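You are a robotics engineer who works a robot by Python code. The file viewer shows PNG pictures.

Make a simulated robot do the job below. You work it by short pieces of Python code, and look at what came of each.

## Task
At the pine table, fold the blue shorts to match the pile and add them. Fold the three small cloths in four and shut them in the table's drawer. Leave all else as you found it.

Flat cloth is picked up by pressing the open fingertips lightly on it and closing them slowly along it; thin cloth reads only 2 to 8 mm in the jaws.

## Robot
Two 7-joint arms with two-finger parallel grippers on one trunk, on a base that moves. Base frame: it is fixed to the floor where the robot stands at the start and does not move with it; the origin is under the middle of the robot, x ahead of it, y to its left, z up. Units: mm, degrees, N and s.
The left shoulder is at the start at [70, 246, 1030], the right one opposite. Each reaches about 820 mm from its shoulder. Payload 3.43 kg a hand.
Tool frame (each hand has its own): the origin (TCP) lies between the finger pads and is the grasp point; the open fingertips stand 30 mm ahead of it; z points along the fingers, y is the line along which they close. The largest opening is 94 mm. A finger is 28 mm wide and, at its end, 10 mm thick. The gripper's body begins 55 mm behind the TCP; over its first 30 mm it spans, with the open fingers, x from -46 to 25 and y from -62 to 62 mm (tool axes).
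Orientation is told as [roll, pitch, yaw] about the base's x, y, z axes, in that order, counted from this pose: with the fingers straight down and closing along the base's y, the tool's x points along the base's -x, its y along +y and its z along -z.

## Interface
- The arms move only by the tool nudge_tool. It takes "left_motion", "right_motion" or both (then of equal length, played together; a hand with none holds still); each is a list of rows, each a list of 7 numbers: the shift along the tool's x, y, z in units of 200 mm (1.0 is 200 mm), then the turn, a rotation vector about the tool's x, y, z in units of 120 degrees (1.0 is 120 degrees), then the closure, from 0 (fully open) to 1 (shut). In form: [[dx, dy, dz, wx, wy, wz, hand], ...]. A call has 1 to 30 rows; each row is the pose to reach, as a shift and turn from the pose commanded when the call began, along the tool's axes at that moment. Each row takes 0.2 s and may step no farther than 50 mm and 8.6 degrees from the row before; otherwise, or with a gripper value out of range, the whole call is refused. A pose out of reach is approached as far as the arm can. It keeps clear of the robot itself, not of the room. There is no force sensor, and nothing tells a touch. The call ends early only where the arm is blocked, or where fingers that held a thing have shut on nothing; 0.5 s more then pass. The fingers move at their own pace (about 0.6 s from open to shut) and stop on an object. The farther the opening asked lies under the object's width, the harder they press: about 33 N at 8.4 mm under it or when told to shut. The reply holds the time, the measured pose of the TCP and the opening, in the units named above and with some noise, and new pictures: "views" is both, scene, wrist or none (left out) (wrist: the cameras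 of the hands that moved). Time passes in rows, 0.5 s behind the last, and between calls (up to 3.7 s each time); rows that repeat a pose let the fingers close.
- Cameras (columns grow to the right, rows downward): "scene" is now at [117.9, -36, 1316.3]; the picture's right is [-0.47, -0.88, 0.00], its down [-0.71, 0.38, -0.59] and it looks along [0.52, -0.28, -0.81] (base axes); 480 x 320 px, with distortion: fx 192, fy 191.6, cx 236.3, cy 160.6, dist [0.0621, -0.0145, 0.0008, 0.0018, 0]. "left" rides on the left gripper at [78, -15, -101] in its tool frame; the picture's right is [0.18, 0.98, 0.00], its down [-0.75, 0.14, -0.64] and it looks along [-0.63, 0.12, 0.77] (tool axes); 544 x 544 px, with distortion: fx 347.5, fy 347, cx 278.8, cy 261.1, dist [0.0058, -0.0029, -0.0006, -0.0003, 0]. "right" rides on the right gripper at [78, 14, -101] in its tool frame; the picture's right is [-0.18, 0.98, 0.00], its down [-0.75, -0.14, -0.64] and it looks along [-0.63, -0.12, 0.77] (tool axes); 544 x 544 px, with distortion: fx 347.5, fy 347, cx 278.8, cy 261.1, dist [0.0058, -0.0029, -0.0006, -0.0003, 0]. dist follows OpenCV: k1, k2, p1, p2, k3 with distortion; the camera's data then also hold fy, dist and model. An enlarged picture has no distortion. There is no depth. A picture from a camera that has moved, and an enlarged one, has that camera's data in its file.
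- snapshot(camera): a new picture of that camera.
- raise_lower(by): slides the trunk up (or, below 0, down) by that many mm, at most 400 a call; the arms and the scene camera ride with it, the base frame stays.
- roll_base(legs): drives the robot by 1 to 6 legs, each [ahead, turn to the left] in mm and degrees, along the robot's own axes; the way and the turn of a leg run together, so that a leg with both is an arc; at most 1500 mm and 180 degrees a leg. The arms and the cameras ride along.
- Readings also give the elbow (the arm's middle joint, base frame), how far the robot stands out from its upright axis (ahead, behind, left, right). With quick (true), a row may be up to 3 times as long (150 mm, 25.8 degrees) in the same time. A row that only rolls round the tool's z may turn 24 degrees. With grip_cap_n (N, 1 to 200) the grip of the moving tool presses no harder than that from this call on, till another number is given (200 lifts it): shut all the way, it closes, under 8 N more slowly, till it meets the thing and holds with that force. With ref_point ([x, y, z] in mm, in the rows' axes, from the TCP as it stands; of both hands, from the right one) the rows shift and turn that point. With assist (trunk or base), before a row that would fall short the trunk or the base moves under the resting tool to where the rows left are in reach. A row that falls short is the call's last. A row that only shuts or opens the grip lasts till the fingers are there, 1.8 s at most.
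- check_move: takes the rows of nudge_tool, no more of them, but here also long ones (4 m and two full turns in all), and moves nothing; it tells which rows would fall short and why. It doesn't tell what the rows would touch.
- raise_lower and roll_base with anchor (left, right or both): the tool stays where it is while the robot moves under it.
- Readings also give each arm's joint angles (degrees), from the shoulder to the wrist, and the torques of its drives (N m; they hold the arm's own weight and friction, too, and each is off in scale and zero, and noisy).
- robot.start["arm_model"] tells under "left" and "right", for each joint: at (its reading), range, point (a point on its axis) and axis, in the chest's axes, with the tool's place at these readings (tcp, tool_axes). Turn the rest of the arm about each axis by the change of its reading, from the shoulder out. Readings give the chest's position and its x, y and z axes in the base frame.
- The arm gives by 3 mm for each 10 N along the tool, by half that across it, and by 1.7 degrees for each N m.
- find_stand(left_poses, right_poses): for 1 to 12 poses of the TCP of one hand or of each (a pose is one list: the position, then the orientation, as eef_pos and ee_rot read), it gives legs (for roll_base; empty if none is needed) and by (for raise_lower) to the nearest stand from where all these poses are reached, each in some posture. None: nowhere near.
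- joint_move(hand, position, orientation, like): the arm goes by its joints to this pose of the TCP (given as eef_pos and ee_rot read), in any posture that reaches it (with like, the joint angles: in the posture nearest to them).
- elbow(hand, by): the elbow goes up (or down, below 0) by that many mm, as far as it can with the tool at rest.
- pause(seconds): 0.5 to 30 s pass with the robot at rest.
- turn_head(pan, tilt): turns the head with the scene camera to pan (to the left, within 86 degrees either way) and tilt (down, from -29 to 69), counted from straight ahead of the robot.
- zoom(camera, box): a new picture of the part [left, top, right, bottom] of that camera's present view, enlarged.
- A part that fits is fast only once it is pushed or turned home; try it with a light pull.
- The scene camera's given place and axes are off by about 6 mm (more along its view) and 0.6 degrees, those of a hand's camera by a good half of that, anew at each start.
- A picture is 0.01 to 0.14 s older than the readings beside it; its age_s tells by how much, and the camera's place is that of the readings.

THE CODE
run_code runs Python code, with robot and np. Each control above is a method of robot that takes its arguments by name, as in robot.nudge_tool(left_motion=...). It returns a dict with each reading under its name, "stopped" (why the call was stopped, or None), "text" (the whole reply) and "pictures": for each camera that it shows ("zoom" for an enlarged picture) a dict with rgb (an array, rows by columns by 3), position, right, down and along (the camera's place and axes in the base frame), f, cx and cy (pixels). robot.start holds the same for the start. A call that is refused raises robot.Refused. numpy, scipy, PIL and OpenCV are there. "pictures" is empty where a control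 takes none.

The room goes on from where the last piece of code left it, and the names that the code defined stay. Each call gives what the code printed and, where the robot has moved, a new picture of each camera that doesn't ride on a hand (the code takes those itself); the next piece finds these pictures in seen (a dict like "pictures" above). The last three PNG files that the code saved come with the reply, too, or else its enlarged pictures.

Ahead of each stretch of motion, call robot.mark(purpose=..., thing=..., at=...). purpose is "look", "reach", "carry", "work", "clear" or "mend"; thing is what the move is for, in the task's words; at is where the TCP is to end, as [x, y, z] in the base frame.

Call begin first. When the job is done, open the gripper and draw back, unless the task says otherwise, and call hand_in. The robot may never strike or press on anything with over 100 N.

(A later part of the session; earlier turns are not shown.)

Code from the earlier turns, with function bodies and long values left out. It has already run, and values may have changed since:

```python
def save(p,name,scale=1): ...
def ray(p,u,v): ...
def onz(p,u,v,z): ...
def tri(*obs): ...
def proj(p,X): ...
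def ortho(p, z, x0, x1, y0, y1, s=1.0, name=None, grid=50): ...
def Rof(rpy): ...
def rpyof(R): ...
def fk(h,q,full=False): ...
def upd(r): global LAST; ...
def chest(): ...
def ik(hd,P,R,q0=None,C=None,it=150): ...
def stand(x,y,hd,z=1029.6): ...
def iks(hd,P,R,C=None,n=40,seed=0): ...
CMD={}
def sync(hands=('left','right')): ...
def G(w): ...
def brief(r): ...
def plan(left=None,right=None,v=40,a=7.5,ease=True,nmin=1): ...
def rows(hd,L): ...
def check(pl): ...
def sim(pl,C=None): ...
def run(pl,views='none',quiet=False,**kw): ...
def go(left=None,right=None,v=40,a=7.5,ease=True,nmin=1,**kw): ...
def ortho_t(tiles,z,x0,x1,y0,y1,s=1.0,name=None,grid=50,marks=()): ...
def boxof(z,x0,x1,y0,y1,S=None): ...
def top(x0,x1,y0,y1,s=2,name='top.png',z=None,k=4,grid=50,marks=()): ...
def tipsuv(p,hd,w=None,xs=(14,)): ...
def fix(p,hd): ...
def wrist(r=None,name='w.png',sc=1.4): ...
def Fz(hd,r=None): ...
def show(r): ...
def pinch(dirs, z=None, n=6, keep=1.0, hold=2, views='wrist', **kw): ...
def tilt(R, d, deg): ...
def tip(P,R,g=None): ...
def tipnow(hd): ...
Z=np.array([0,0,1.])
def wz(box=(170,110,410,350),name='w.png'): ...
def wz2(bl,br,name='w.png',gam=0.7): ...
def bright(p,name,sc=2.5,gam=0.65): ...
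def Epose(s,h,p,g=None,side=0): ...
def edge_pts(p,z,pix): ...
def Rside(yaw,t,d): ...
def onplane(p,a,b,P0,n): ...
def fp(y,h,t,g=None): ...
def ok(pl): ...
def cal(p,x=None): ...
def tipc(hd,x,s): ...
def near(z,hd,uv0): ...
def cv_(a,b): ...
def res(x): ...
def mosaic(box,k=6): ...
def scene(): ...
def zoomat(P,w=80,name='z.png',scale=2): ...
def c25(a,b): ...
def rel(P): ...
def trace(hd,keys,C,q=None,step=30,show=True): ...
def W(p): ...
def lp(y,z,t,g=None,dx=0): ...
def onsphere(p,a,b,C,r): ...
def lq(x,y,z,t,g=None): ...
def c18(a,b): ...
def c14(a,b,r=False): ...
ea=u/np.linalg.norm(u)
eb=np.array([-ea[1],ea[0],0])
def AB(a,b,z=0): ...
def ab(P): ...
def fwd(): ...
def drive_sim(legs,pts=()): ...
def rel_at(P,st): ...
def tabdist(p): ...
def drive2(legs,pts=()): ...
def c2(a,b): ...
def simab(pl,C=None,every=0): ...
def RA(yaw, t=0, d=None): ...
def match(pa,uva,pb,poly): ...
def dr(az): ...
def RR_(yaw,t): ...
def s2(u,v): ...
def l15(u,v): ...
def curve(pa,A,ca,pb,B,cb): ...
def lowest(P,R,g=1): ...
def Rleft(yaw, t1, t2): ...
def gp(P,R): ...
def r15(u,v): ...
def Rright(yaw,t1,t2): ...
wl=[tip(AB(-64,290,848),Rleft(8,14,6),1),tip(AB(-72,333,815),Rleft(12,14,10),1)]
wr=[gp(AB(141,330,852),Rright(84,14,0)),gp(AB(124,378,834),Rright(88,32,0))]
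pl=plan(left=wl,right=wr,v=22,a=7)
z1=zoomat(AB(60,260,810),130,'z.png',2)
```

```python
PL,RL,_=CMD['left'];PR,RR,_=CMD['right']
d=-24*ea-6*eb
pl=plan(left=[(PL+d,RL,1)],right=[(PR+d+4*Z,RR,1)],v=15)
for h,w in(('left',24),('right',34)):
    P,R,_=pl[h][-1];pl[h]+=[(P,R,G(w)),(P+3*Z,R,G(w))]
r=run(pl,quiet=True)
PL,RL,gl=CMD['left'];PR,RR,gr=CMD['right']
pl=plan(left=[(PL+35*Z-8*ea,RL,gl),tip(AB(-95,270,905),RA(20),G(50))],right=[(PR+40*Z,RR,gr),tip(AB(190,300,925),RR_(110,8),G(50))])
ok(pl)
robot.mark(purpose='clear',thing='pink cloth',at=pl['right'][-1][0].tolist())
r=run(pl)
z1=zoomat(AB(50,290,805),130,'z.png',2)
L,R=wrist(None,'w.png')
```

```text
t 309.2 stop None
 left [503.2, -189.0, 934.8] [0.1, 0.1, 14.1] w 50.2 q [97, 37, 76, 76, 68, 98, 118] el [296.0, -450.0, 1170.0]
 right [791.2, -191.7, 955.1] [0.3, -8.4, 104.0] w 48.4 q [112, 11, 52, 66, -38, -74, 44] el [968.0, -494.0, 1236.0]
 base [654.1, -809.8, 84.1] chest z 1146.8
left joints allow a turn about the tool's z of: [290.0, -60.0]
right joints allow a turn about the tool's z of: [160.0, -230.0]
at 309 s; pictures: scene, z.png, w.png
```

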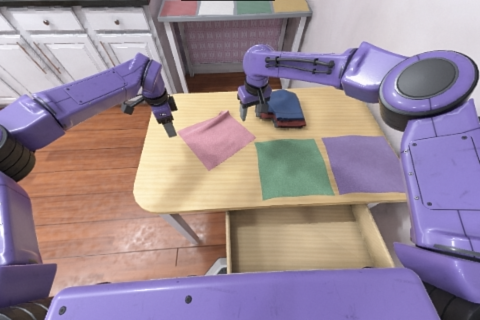

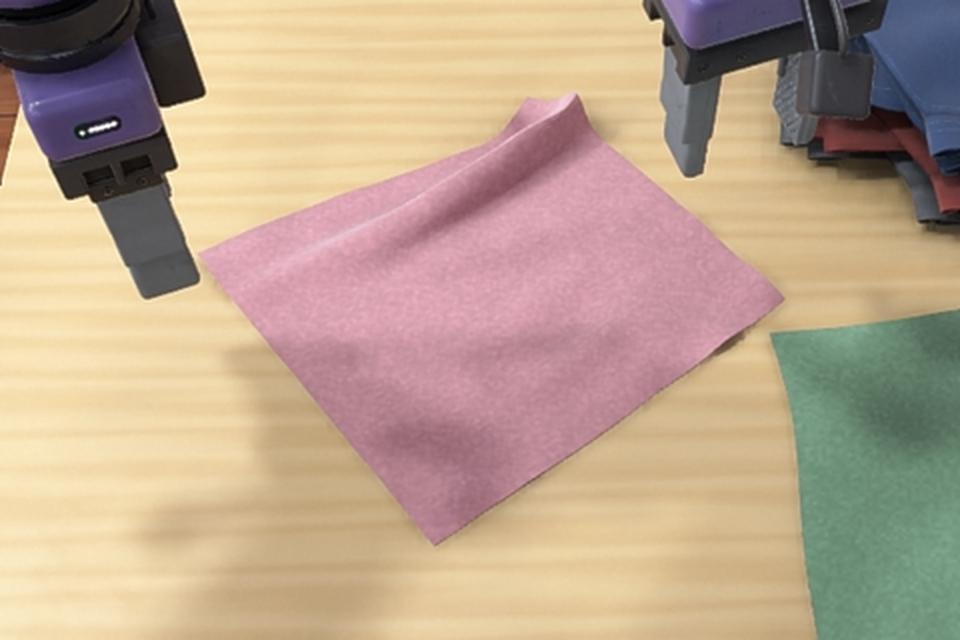

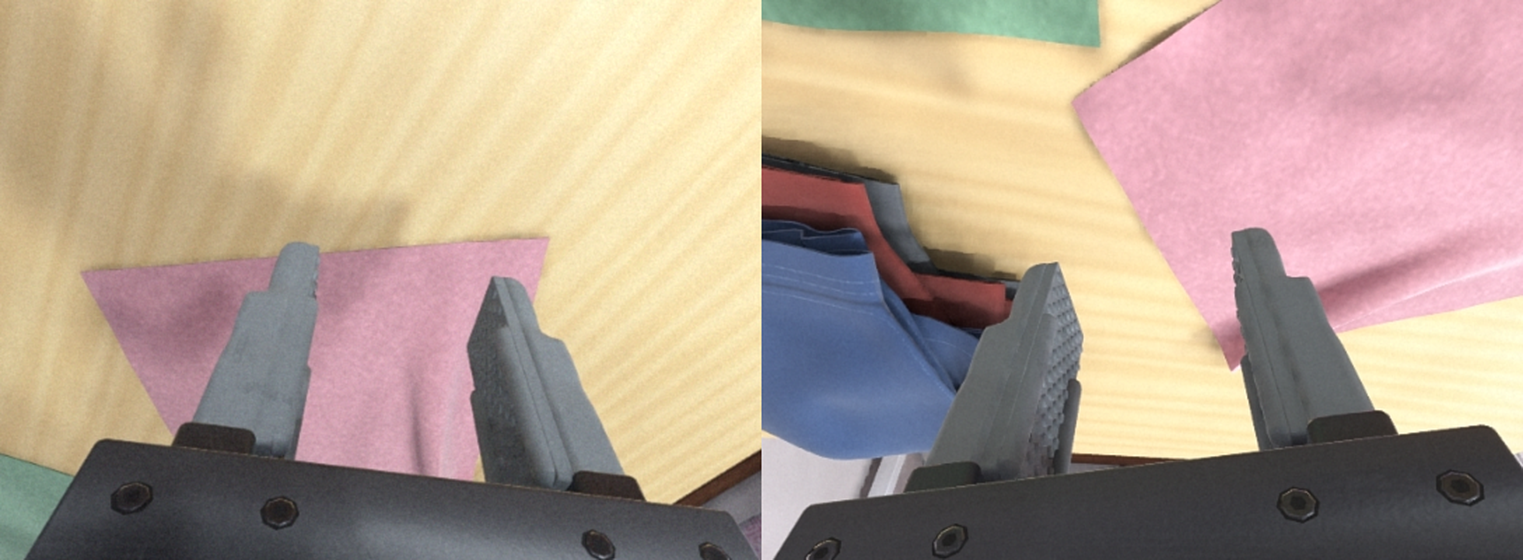

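```python
C={}
for nm,(u,v,z) in dict(P1=(436,546,803),P2=(199,255,803),P4=(785,299,804),P3=(530,97,815),rt=(576,94,825),rb=(603,140,803)).items():
    C[nm]=onz(z1,*s2(u,v),z);print(nm,ab(C[nm]).round())
print([round(np.linalg.norm(C[a]-C[b])) for a,b in(('P1','P2'),('P1','P4'),('P2','P4'),('P4','rb'),('P2','P3'))])
print('L cam P1',ab(onz(L,*c14(81,271),803)).round(),'P2',ab(onz(L,*c14(549,238),803)).round(),'R cam P4',ab(onz(R,*c14(1072,103,True),804)).round())
za=zoomat(AB(70,410,810),55,'za.png',2)
```

```text
P1 [ 30. 146. 803.]
P2 [-114.  349.  803.]
P4 [224. 295. 804.]
P3 [ 82. 455. 815.]
rt [110. 445. 825.]
rb [125. 428. 803.]
[248, 245, 342, 165, 223]
L cam P1 [ 28. 149. 803.] P2 [-112.  349.  803.] R cam P4 [224. 296. 804.]
at 309 s; pictures: za.png
```

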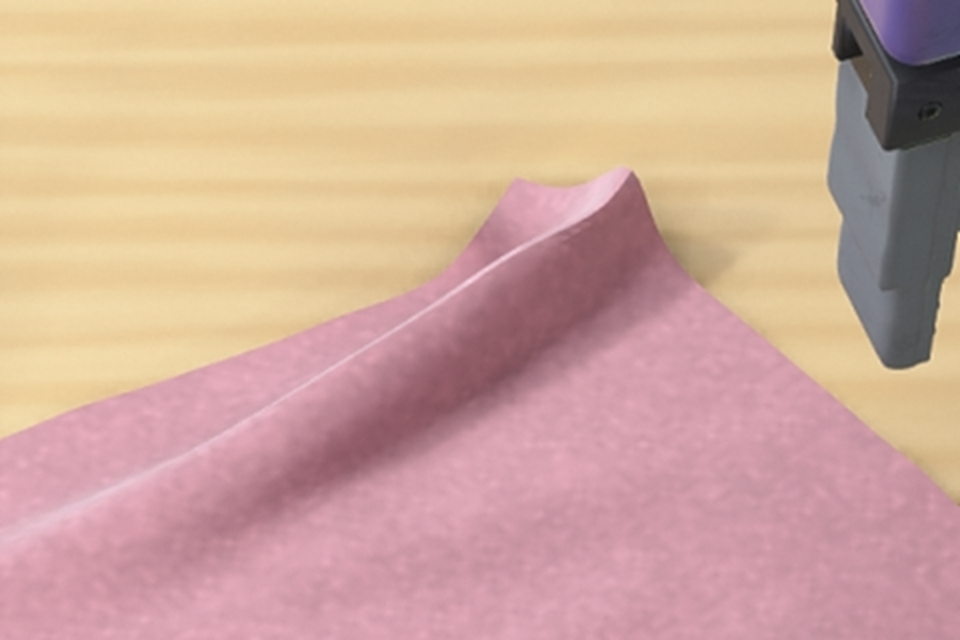

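```python
def at(P,z): return np.array([P[0],P[1],z])
S=AB(29,147)+48*dr(125)+24*dr(37);D=-30*ea-115*eb
Rl=RA(36);Rr=RA(216)
pl=plan(left=[(at(S-12*dr(-35),868),Rl,G(42)),(at(S,843),Rl,G(42))],right=[tip(AB(185,295,925),RR_(135,4),G(45)),tip(AB(180,290,925),RR_(150,0),G(42))],v=[35,16])
pl['left']+=[(at(S,833),Rl,G(42)),(at(S,829.8),Rl,G(42))];pl['right']+=[pl['right'][-1]]*2
ok(pl)
robot.mark(purpose='reach',thing='pink cloth',at=at(S,830).tolist())
r=run(pl)
```

```text
t 311.7 stop None
 left [611.6, -269.7, 832.2] [0.2, 0.1, 30.2] w 41.1 q [83, 29, 79, 86, 58, 90, 158] el [334.0, -437.0, 1109.0]
 right [779.6, -197.1, 955.2] [-0.1, -0.2, 143.8] w 42.4 q [106, 6, 59, 55, -33, -91, 8] el [945.0, -482.0, 1209.0]
 base [654.1, -809.8, 84.1] chest z 1145.9
left joints allow a turn about the tool's z of: [330.0, -70.0]
right joints allow a turn about the tool's z of: [190.0, -190.0]
at 312 s; pictures: scene
```

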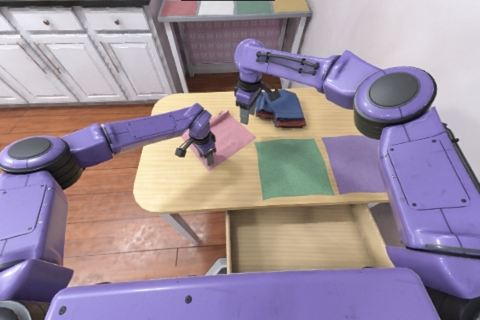

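```python
M1=AB(-28,259)+D;M2=AB(139,385)+D
pl=plan(left=[(at(S+D,830.3),Rl,G(42))],right=[tip(at(M2+45*dr(30),905),RR_(190,0),G(42))],v=24)
ok(pl)
robot.mark(purpose='work',thing='pink cloth: draw it into reach',at=at(S+D,830).tolist())
r=run(pl,quiet=True);print(r['left_eef_pos'])
pl=plan(left=[(at(S+D,846),Rl,G(42)),(at(M1,872),Rl,G(42))],right=[tip(at(M2+38*dr(30),897),RR_(196,0),G(42)),tip(at(M2+6*dr(30),855),Rr,G(42))],v=[16,30])
ok(pl)
robot.mark(purpose='reach',thing='pink cloth: both ends of its middle line',at=at(M1,830).tolist())
r=run(pl)
z1=zoomat(AB(25,200,805),140,'z.png',2)
L,R=wrist(None,'w.png')
```

```text
[570.1, -380.1, 832.2]
t 315.1 stop None
 left [527.1, -318.0, 872.7] [0.1, 0.1, 30.1] w 41.1 q [89, 49, 77, 108, 58, 93, 158] el [244.0, -480.0, 1138.0]
 right [712.8, -206.3, 885.0] [0.1, 0.1, -150.2] w 42.4 q [92, -2, 68, 47, -47, -91, -52] el [903.0, -473.0, 1148.0]
 base [654.1, -809.8, 84.1] chest z 1147.8
left joints allow a turn about the tool's z of: [330.0, -70.0]
right joints allow a turn about the tool's z of: [250.0, -120.0]
at 315 s; pictures: scene, z.png, w.png
```

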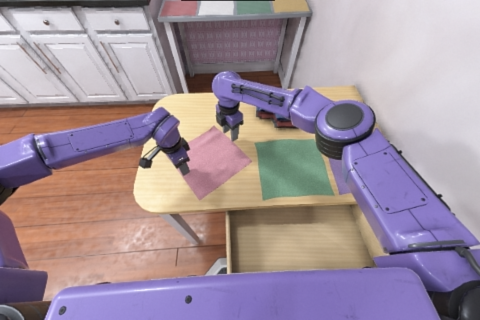

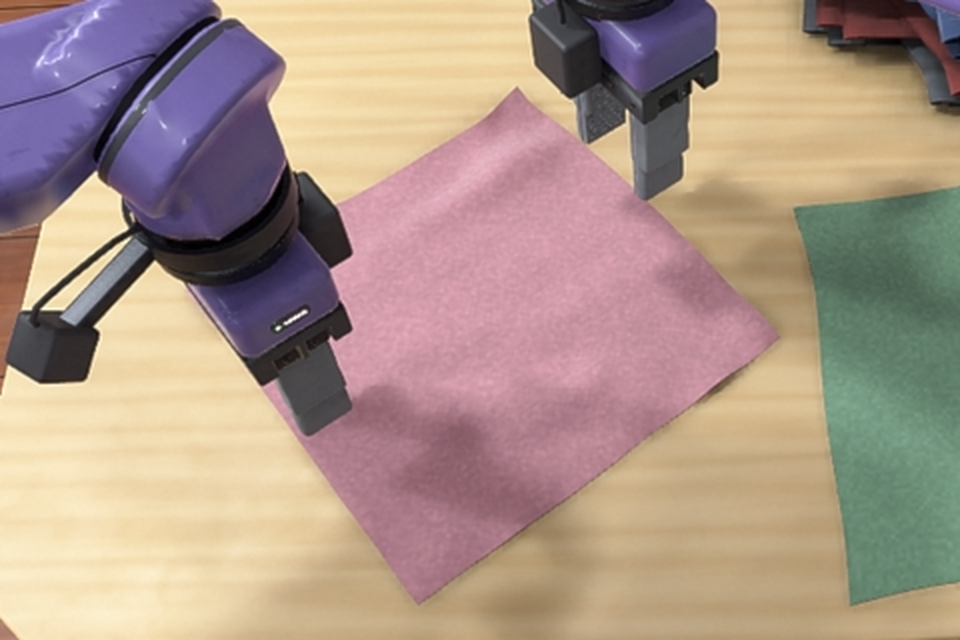

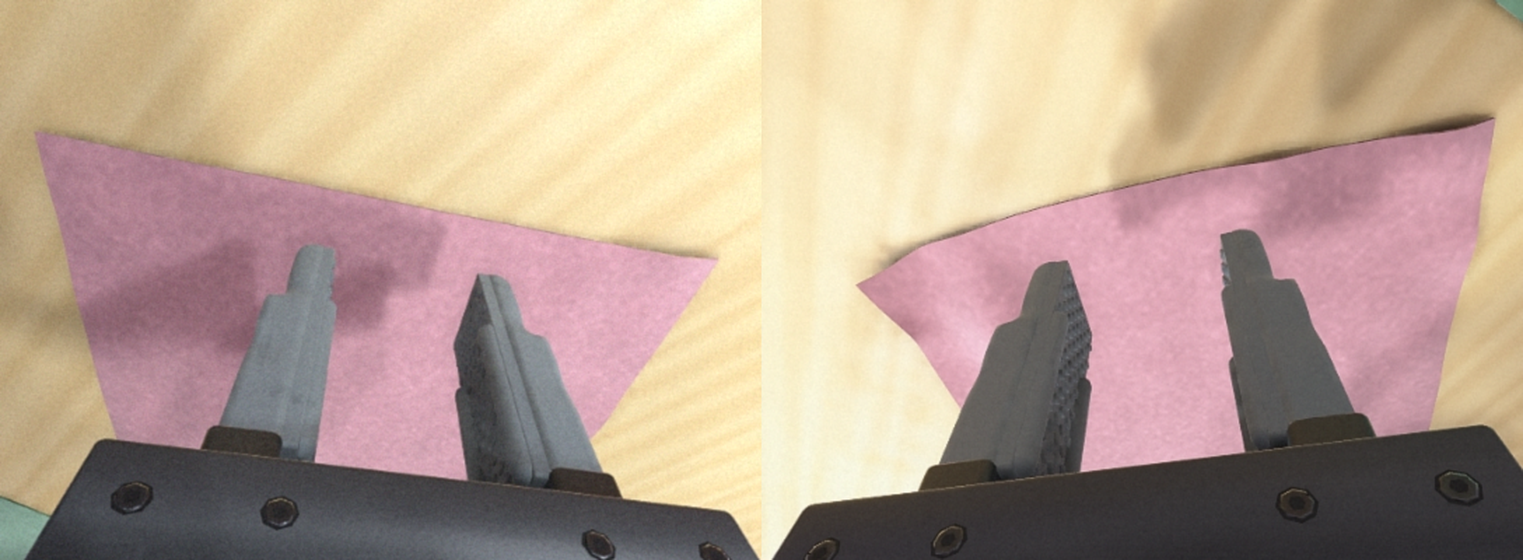

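```python
P1=onz(L,*c14(36,131),803);P2=onz(L,*c14(718,260),803);P3=onz(R,*c14(856,284,True),810);P4=onz(R,*c14(1495,117,True),807)
for n_,P in zip('1234',(P1,P2,P3,P4)): print(n_,ab(P).round(1))
print('scene',ab(onz(z1,*s2(419,604),803)).round(),ab(onz(z1,*s2(517,87),810)).round(),ab(onz(z1,*s2(779,337),807)).round())
print([round(np.linalg.norm(a-b)) for a,b in((P1,P2),(P2,P3),(P3,P4),(P4,P1))])
m1=(P1+P2)/2;u=(P3-P4)/np.linalg.norm(P3-P4);m2=P4+u*np.linalg.norm(P1-P2)/2
print(ab(m1).round(),ab(m2).round(),ab((P3+P4)/2).round(),np.degrees(np.arctan2((m2-m1)@eb,(m2-m1)@ea)))
```

```text
1 [ -1.   35.3 803. ]
2 [-142.5  232.   803. ]
3 [ 40.1 374.9 810. ]
4 [197.3 186.  807. ]
scene [  0.  33. 803.] [ 46. 373. 810.] [195. 178. 807.]
[242, 232, 246, 249]
[-72. 134. 803.] [120. 279. 808.] [119. 280. 808.] 37.194666069039954
at 315 s; pictures: none, as the robot has not moved
```

```python
u=dr(37.2);A=at(m1+18*u,830.3);B=at(m2-18*u,830.3)
Rl=RA(37);Rr=RA(217)
pl=plan(left=[(at(A,842),Rl,G(42))],right=[(at(B,842),Rr,G(42))],v=20)
for h,P,R in(('left',A,Rl),('right',B,Rr)): pl[h]+=[(at(P,833),R,G(42)),(P,R,G(42)),(P,R,G(42))]
ok(pl);r=run(pl,quiet=True);print(r['left_eef_pos'],r['right_eef_pos'])
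robot.mark(purpose='work',thing='pink cloth: first fold',at=A.tolist())
r=pinch({'left':eb,'right':eb},keep=0,n=6,hold=2)
L,R=wrist(r,'w.png')
z1=zoomat(AB(25,200,805),140,'z.png',2)
```

```text
[528.0, -317.8, 832.1] [703.1, -210.3, 832.3]
t 319.6 stop None
 left [527.6, -318.3, 832.2] [0.0, 0.2, 31.2] w 2.6 q [85, 47, 76, 105, 56, 88, 161] el [250.0, -477.0, 1120.0]
 right [702.9, -210.4, 832.3] [0.0, 0.1, -148.9] w 2.3 q [86, -5, 69, 42, -52, -87, -56] el [885.0, -476.0, 1114.0]
 base [654.1, -809.8, 84.1] chest z 1146.8
left joints allow a turn about the tool's z of: [340.0, -60.0]
right joints allow a turn about the tool's z of: [250.0, -120.0]
at 320 s; pictures: scene, w.png, z.png
```

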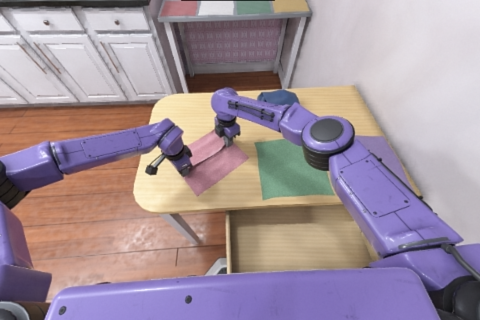

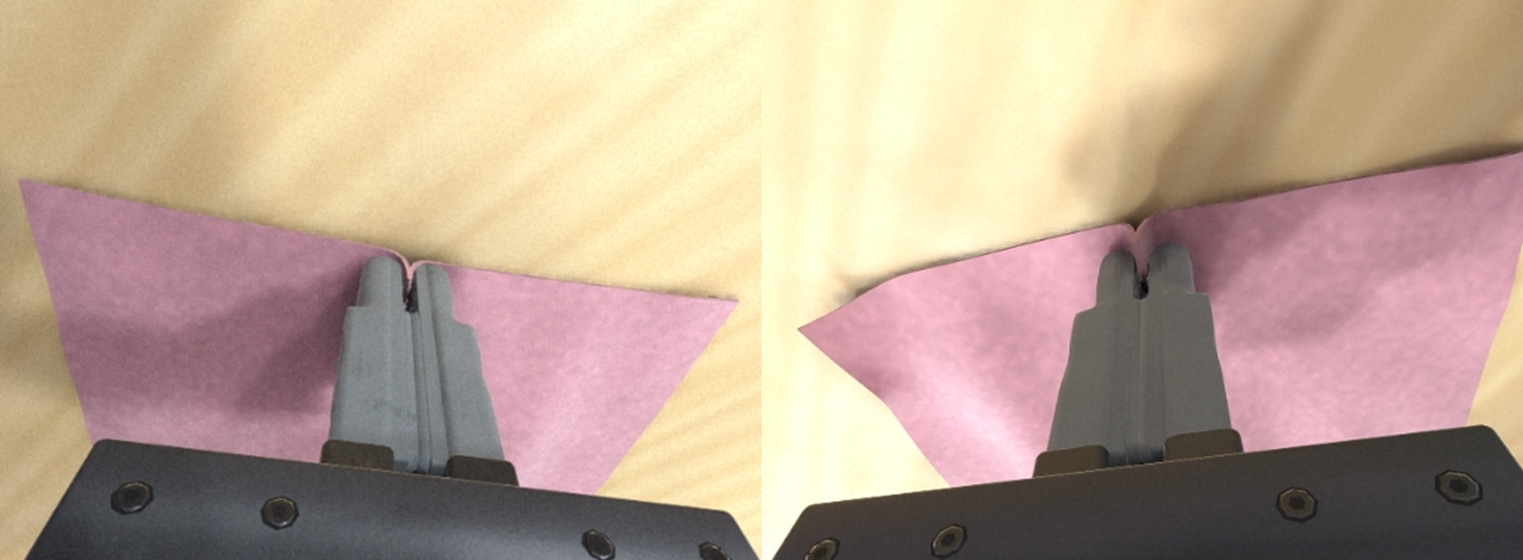

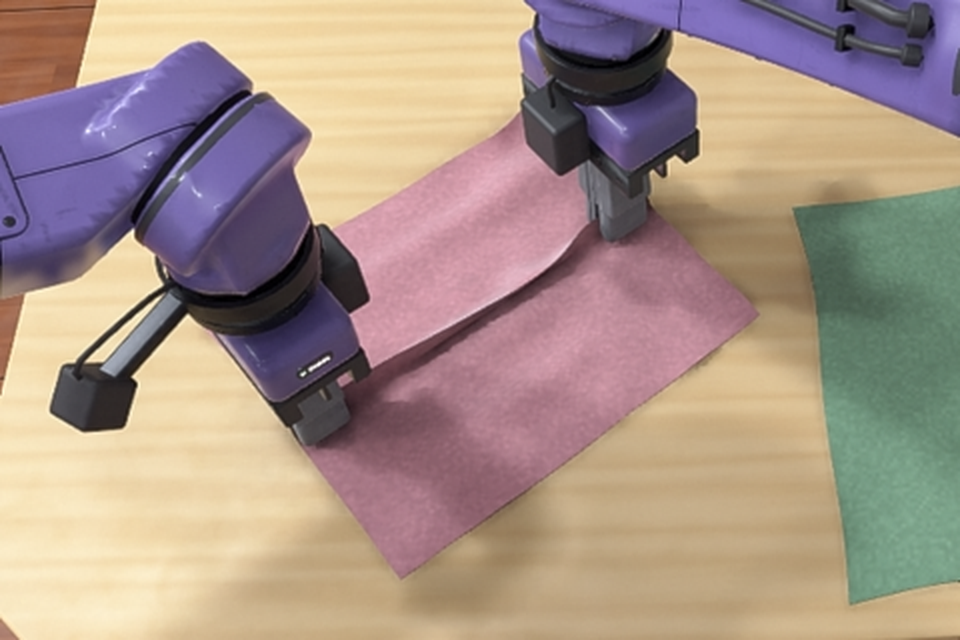

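```python
hs=np.linalg.norm((B-A)[:2])/2;print(hs)
def pair(a,b,z,az,lean=0,hs_=None,g=1):
    h_=hs if hs_ is None else hs_
    c=AB(a,b,z);u=dr(az);n=dr(az+90)
    Rl=tilt(RA(az),n,lean);Rr=tilt(RA(az+180),n,lean)
    return tip(c-h_*u,Rl,g),tip(c+h_*u,Rr,g)
c0=ab((A+B)/2)
Wp=[pair(c0[0]+1,c0[1],865,36),pair(30,210,915,24),pair(38,232,930,4)]
pl=plan(left=[w[0] for w in Wp],right=[w[1] for w in Wp],v=[26,28,25]);simab(pl);ok(pl)
r=run(pl)
L,R=wrist(None,'w.png')
z1=zoomat(AB(38,230,860),130,'z.png',2)
```

```text
102.24563217403873
left end q [ 94.  41.  86.  88.  59. 107. 108.] worst 0.2 elbow ab [-326.  -53. 1107.] [-291.  -22. 1160.] max dq 9.0
right end q [106.   9.  66.  68. -40. -92. -13.] worst 0.1 elbow ab [ 319.   21. 1120.] [ 387.   28. 1215.] max dq 8.0
t 322.0 stop None
 left [529.5, -237.1, 960.2] [0.0, -0.2, -1.9] w 2.6 q [101, 40, 76, 89, 68, 100, 110] el [280.0, -460.0, 1185.0]
 right [735.2, -242.9, 959.6] [-0.1, -0.1, 178.0] w 2.3 q [107, 9, 64, 69, -38, -90, -14] el [956.0, -487.0, 1220.0]
 base [654.1, -809.8, 84.1] chest z 1146.2
left joints allow a turn about the tool's z of: [280.0, -110.0]
right joints allow a turn about the tool's z of: [220.0, -180.0]
at 324 s; pictures: scene, w.png, z.png
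```

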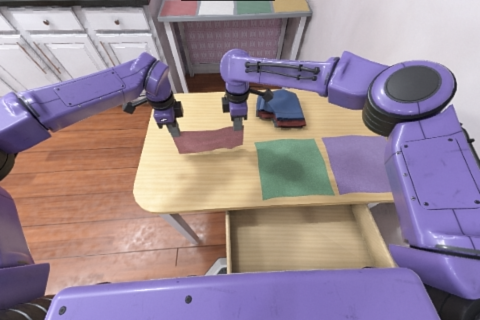

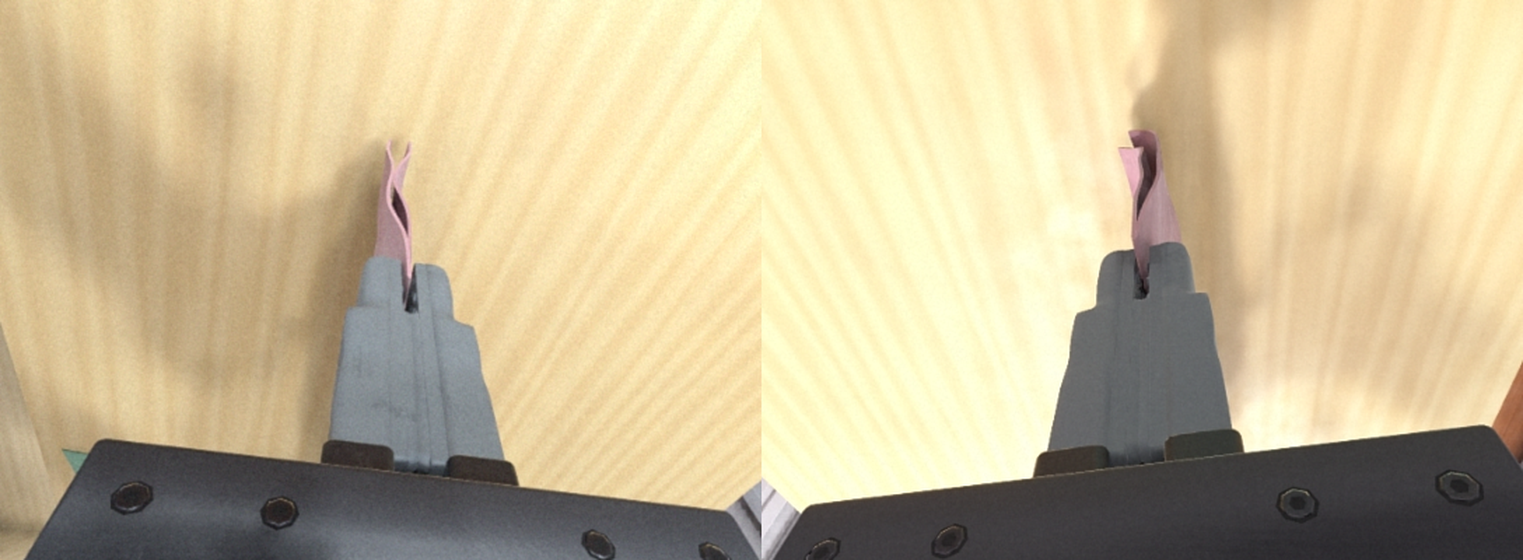

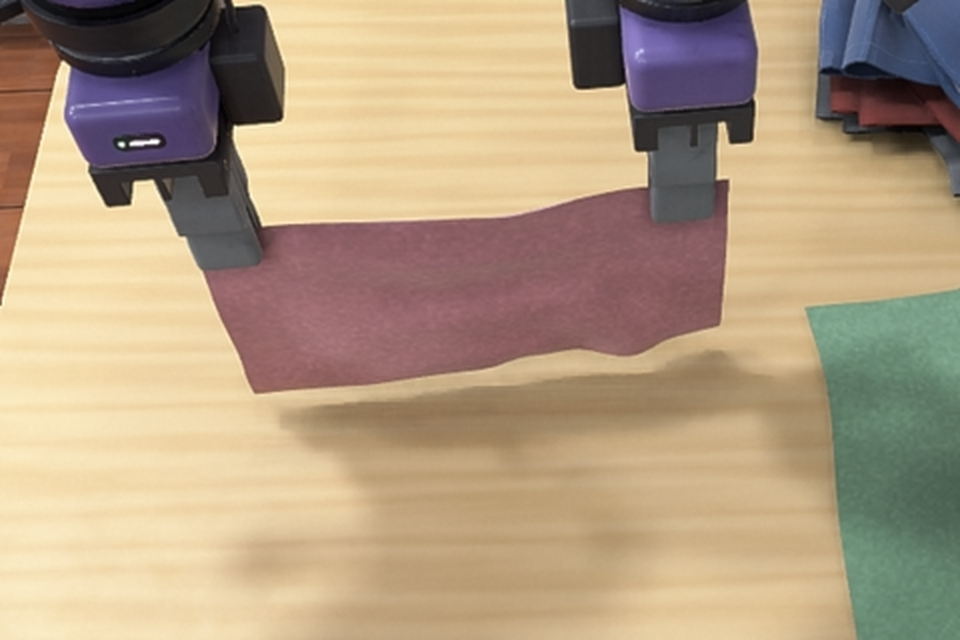

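```python
Wp=[pair(38,212,903,2,6),pair(38,168,864,0,16),pair(38,122,832,0,27),pair(38,88,813,0,34)]
print(lowest(*Wp[-1][0]))
pl=plan(left=[w[0] for w in Wp],right=[w[1] for w in Wp],v=[24,26,26,20]);simab(pl);ok(pl)
r=run(pl)
L,R=wrist(None,'w.png')
z1=zoomat(AB(38,130,810),130,'z.png',2)
```

```text
{'tip': 807.4, 'fing': 830.8, 'body': 848.8, 'cam': 888.8}
left end q [ 67.  65.  79. 139.  -1.  87. 152.] worst 0.1 elbow ab [-375. -125. 1084.] [-295.  -26. 1181.] max dq 11.0
right end q [ 116.    1.   44.  123. -107.  -69.   65.] worst 0.2 elbow ab [ 351.    6. 1223.] [ 412.   19. 1261.] max dq 13.0
t 326.4 stop None
 left [513.7, -389.5, 838.3] [33.8, 0.0, -5.9] w 2.6 q [85, 62, 62, 139, 3, 83, 161] el [192.0, -532.0, 1118.0]
 right [716.7, -410.0, 837.7] [-34.1, -0.2, 174.2] w 2.3 q [114, 2, 45, 123, -108, -71, 64] el [928.0, -491.0, 1246.0]
 base [654.1, -809.8, 84.1] chest z 1146.3
left joints allow a turn about the tool's z of: [280.0, -20.0]
right joints allow a turn about the tool's z of: [120.0, -150.0]
at 326 s; pictures: scene, w.png, z.png
```

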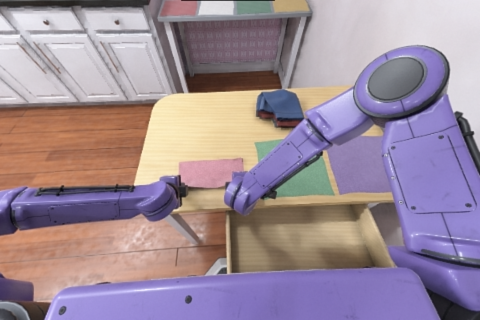

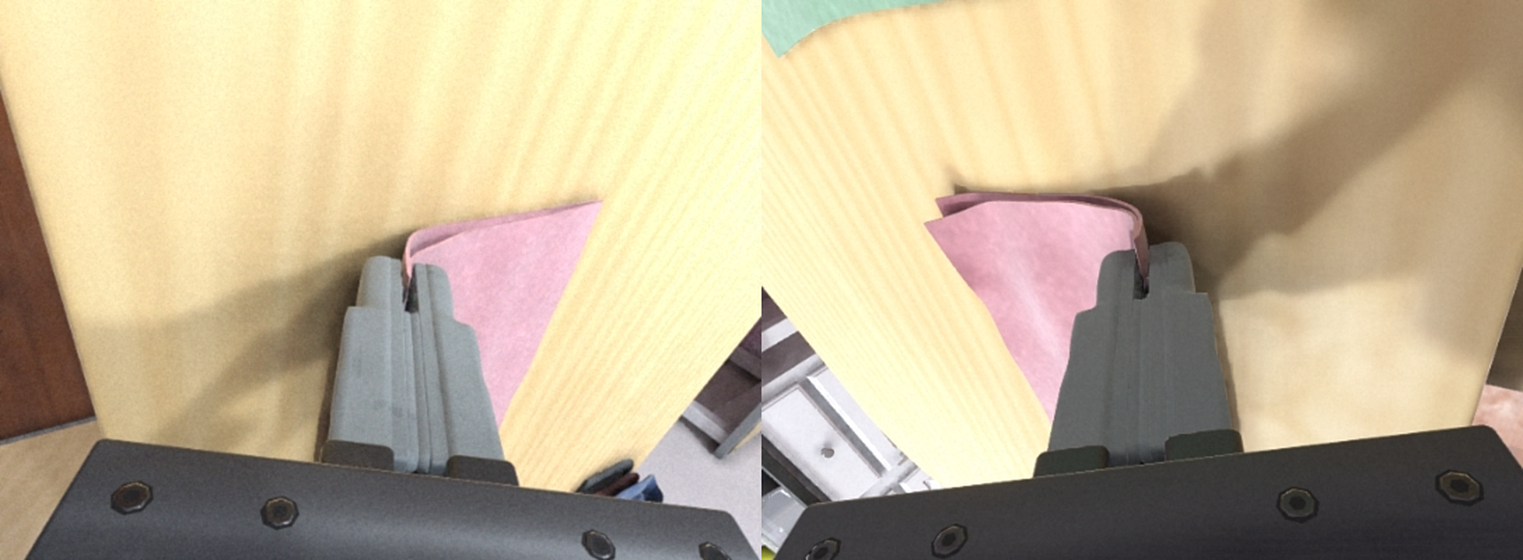

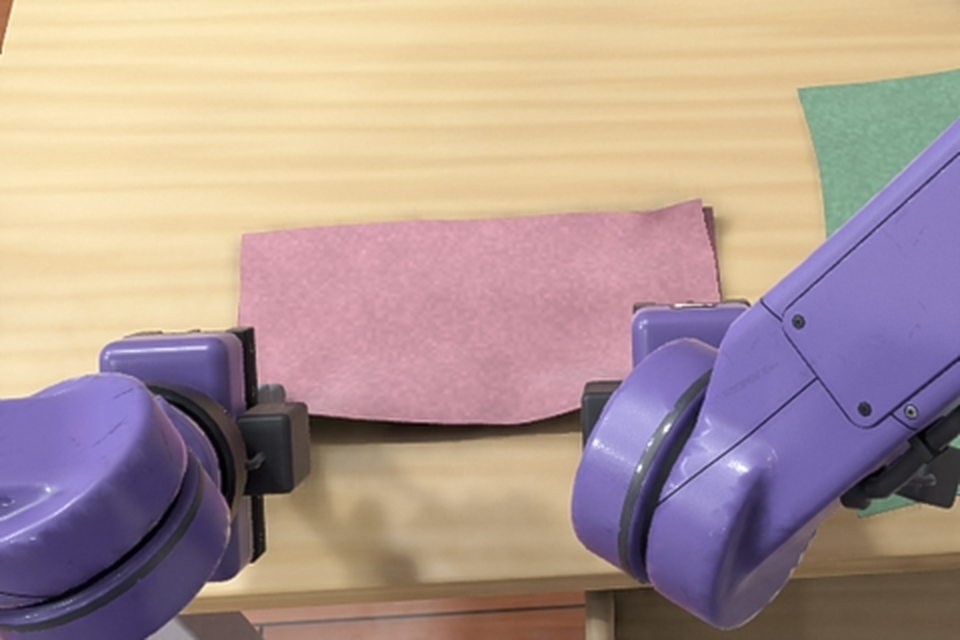

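```python
PL,RL,_=CMD['left'];PR,RR,_=CMD['right']
def rel(P,R): return [(P+2*Z,R,G(12)),(P+3*Z-4*R[:,2],R,G(17)),(P+2*Z-22*R[:,2]-3*eb,R,G(17))]
wl=[tip(AB(-50,85,862),tilt(RA(-15),eb,18),G(30)),tip(AB(38,128,862),RA(-90),G(76))]
wr=[tip(AB(160,85,865),tilt(RA(180),eb,22),G(24)),tip(AB(440,146,885),RA(180),G(42))]
C0=dict(CMD)
pre={'left':rel(PL,RL),'right':rel(PR,RR)}
CMD['left']=pre['left'][-1];CMD['right']=pre['right'][-1]
pl=plan(left=wl,right=wr,v=35,a=8)
CMD.update(C0)
pl={h:pre[h]+pl[h] for h in pl};simab(pl);ok(pl);print(len(pl['left']))
robot.mark(purpose='reach',thing='pink cloth: middle of the strip',at=AB(38,128,832).tolist())
r=run(pl)
L,R=wrist(None,'w.png')
z1=zoomat(AB(38,130,810),130,'z.png',2)
```

```text
left end q [ 91.  34.  78. 106.  60.  95.  43.] worst 0.1 elbow ab [-381. -131. 1089.] [-264.   -4. 1146.] max dq 12.0
right end q [128.  59.  37. 108. -55. -80. -30.] worst 0.0 elbow ab [ 359. -117. 1228.] [ 608.   12. 1283.] max dq 9.0
17
t 330.3 stop None
 left [621.3, -344.2, 892.4] [0.0, 0.1, -95.9] w 76.4 q [101, 32, 67, 106, 70, 85, 47] el [317.0, -443.0, 1186.0]
 right [1023.8, -367.7, 913.5] [0.1, -0.3, 174.1] w 41.3 q [127, 60, 39, 108, -55, -80, -30] el [1164.0, -649.0, 1223.0]
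 base [654.1, -809.8, 84.1] chest z 1145.4
left joints allow a turn about the tool's z of: [220.0, -130.0]
right joints allow a turn about the tool's z of: [290.0, -150.0]
at 330 s; pictures: scene, w.png, z.png
```

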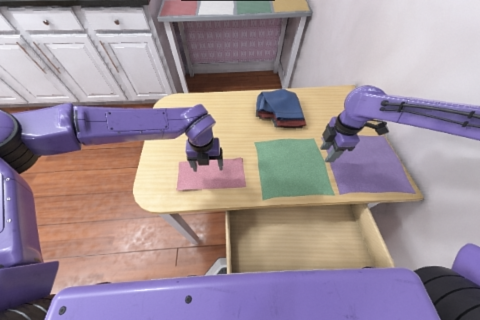

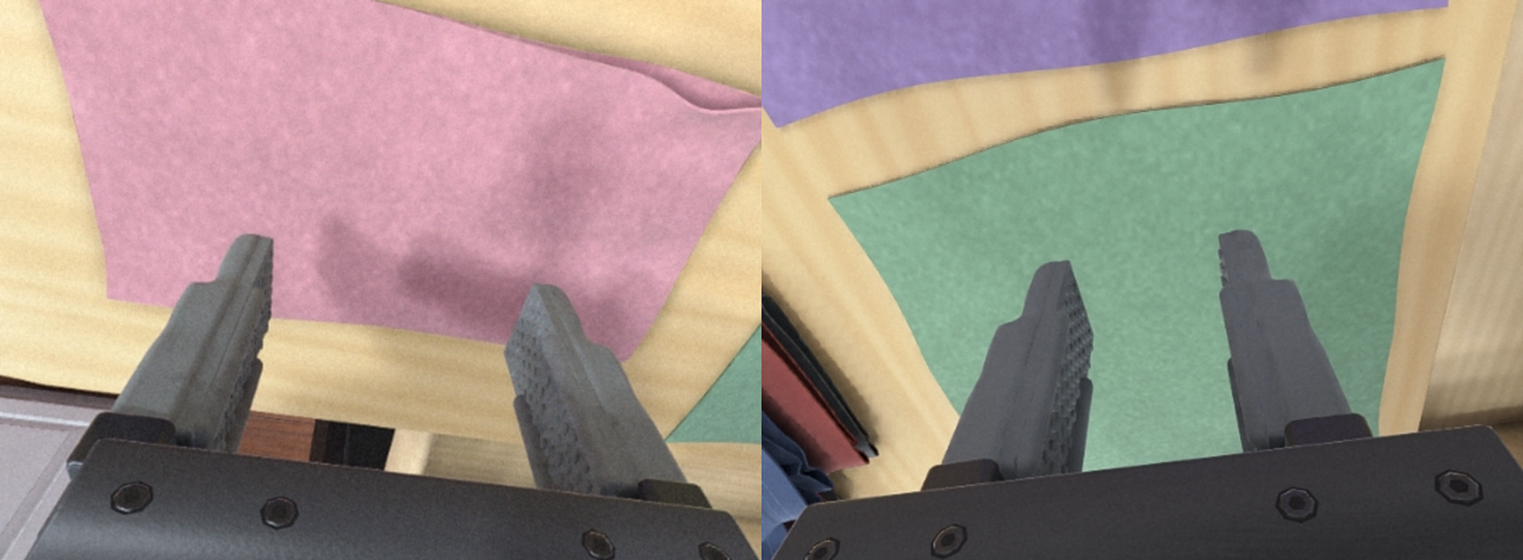

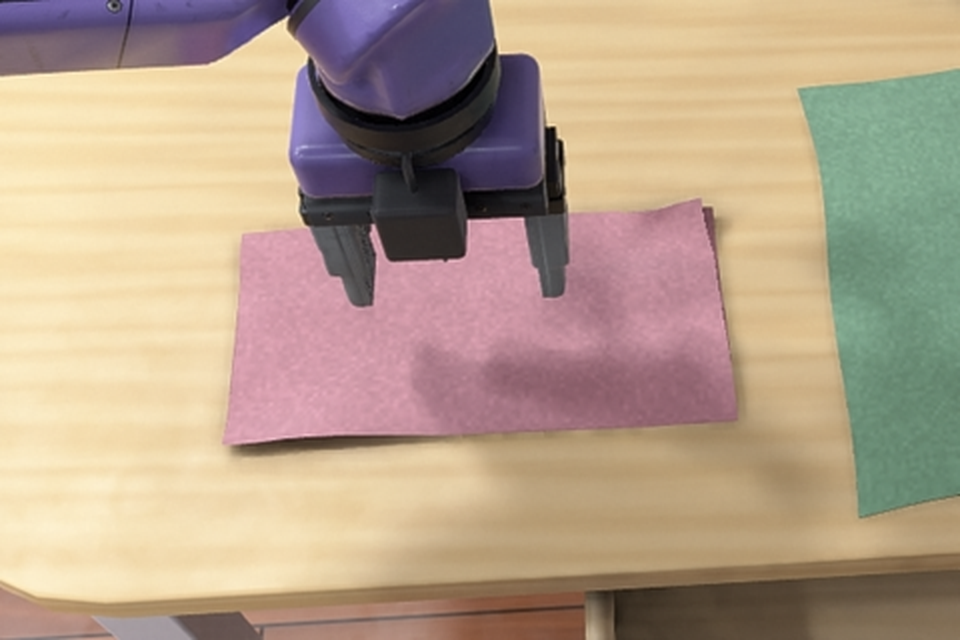

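```python
K=[onz(z1,*s2(u,v),z) for u,v,z in((223,443,810),(242,234,804),(708,205,806),(738,420,806))]
print([ab(k).round() for k in K],ab(np.mean(K,0)).round(1))
print('Lcam',ab(onz(L,*c14(107,297),810)).round(),ab(onz(L,*c14(627,360),806)).round())
zd=zoomat(AB(330,-90,730),220,'zd.png',3)
```

```text
[array([-81.,  71., 810.]), array([-87., 192., 804.]), array([158., 195., 806.]), array([164.,  71., 806.])] [ 38.2 132.4 806.5]
Lcam [-80.  74. 810.] [161.  80. 806.]
at 330 s; pictures: zd.png
```

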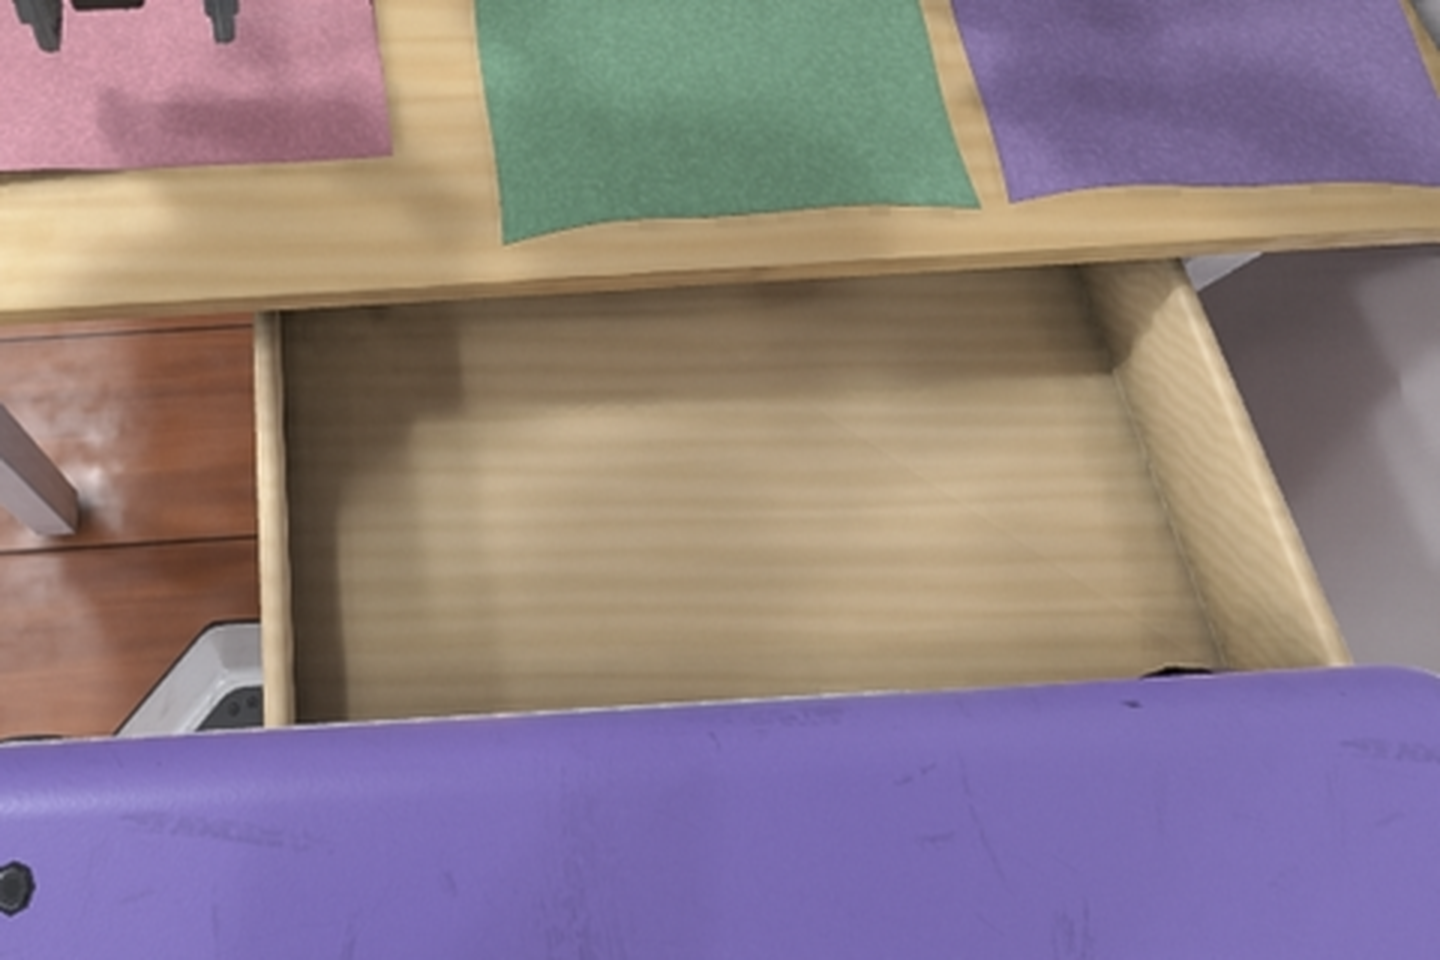

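```python
def s3(u,v): return (u/3-0.33,v/3-0.33)
for zt in (755,762,770):
    print(zt,'left wall outer/inner',[ab(onz(zd,*s3(u,v),zt)).round() for u,v in((256,330),(279,330),(263,700),(294,700))],'right inner/outer',[ab(onz(zd,*s3(u,v),zt)).round() for u,v in((1185,290),(1197,290),(1335,655),(1350,655))])
for zf in (670,680,690,700):
    print(zf,[ab(onz(zd,*s3(u,v),zf)).round() for u,v in((1113,372),(1160,500),(1222,660))])
# left wrist sees left wall top near table edge
print([ (zt,ab(onz(L,*c14(421,432),zt)).round(),ab(onz(L,*c14(394,430),zt)).round()) for zt in (755,770)])
```

```text
755 left wall outer/inner [array([ 87.,  -2., 755.]), array([ 99.,  -2., 755.]), array([  86., -173.,  755.]), array([ 101., -174.,  755.])] right inner/outer [array([584.,  -7., 755.]), array([590.,  -7., 755.]), array([ 583., -181.,  755.]), array([ 590., -181.,  755.])]
762 left wall outer/inner [array([ 87.,  -4., 762.]), array([ 99.,  -5., 762.]), array([  87., -174.,  762.]), array([ 101., -174.,  762.])] right inner/outer [array([579.,  -9., 762.]), array([585.,  -9., 762.]), array([ 578., -181.,  762.]), array([ 585., -181.,  762.])]
770 left wall outer/inner [array([ 88.,  -6., 770.]), array([100.,  -7., 770.]), array([  87., -174.,  770.]), array([ 101., -175.,  770.])] right inner/outer [array([574., -11., 770.]), array([580., -12., 770.]), array([ 573., -181.,  770.]), array([ 579., -182.,  770.])]
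670 [array([580., -27., 670.]), array([580., -97., 670.]), array([ 581., -176.,  670.])]
680 [array([574., -29., 680.]), array([574., -99., 680.]), array([ 575., -176.,  680.])]
690 [array([568., -32., 690.]), array([ 568., -100.,  690.]), array([ 569., -177.,  690.])]
700 [array([562., -34., 700.]), array([ 562., -102.,  700.]), array([ 563., -177.,  700.])]
[(755, array([ 89., -43., 755.]), array([ 69., -44., 755.])), (770, array([ 84., -27., 770.]), array([ 66., -29., 770.]))]
at 330 s; pictures: none, as the robot has not moved
```

```python
rz=fix(robot.zoom(camera='right',box=[424,220,544,340])['pictures']['zoom'],'right');bright(rz,'r.png',1.5,0.6)
```

```text
at 330 s; pictures: r.png
```

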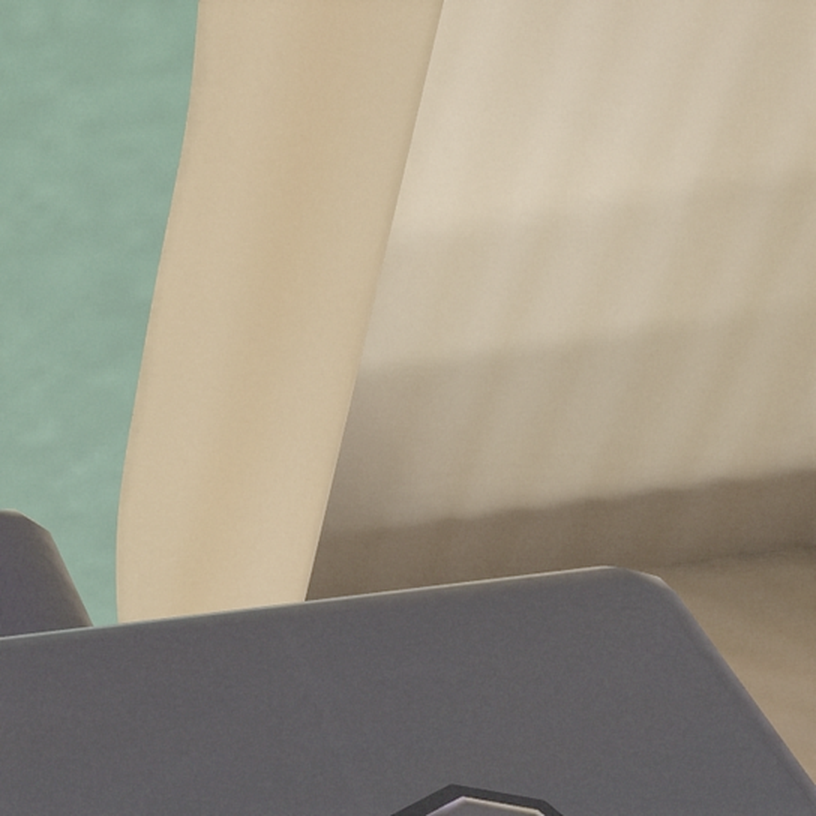

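```python
for u,v in((680,562),(750,555),(800,549)): print(ab(onplane(rz,*l15(u,v),AB(100,0,0),ea)).round(1))
Rl=RA(-90);A=AB(38.5,131,830.3)
pl=plan(left=[(at(A,845),Rl,G(76))],v=22)
pl['left']+=[(at(A,835),Rl,G(76)),(A,Rl,G(76)),(A,Rl,G(76))]
ok(pl);r=run(pl,quiet=True);print(r['left_eef_pos'])
robot.mark(purpose='work',thing='pink cloth: second fold',at=A.tolist())
r=pinch({'left':ea},keep=0,n=8,hold=2)
L,R=wrist(None,'w.png')
z1=zoomat(AB(38,130,810),110,'z.png',2)
```

```text
[ 100.  -140.7  680.1]
[ 100.  -154.   680.5]
[ 100.  -163.6  680.5]
[622.2, -341.4, 832.6]
t 335.2 stop None
 left [622.4, -341.1, 832.6] [0.2, 0.2, -96.0] w 6.5 q [95, 30, 65, 102, 67, 79, 49] el [328.0, -436.0, 1155.0]
 right [1023.9, -367.3, 914.0] [0.0, -0.2, 174.0] w 41.3 q [127, 60, 39, 108, -55, -80, -29] el [1164.0, -648.0, 1224.0]
 base [654.1, -809.8, 84.1] chest z 1145.4
left joints allow a turn about the tool's z of: [220.0, -200.0]
at 335 s; pictures: scene, w.png, z.png
```

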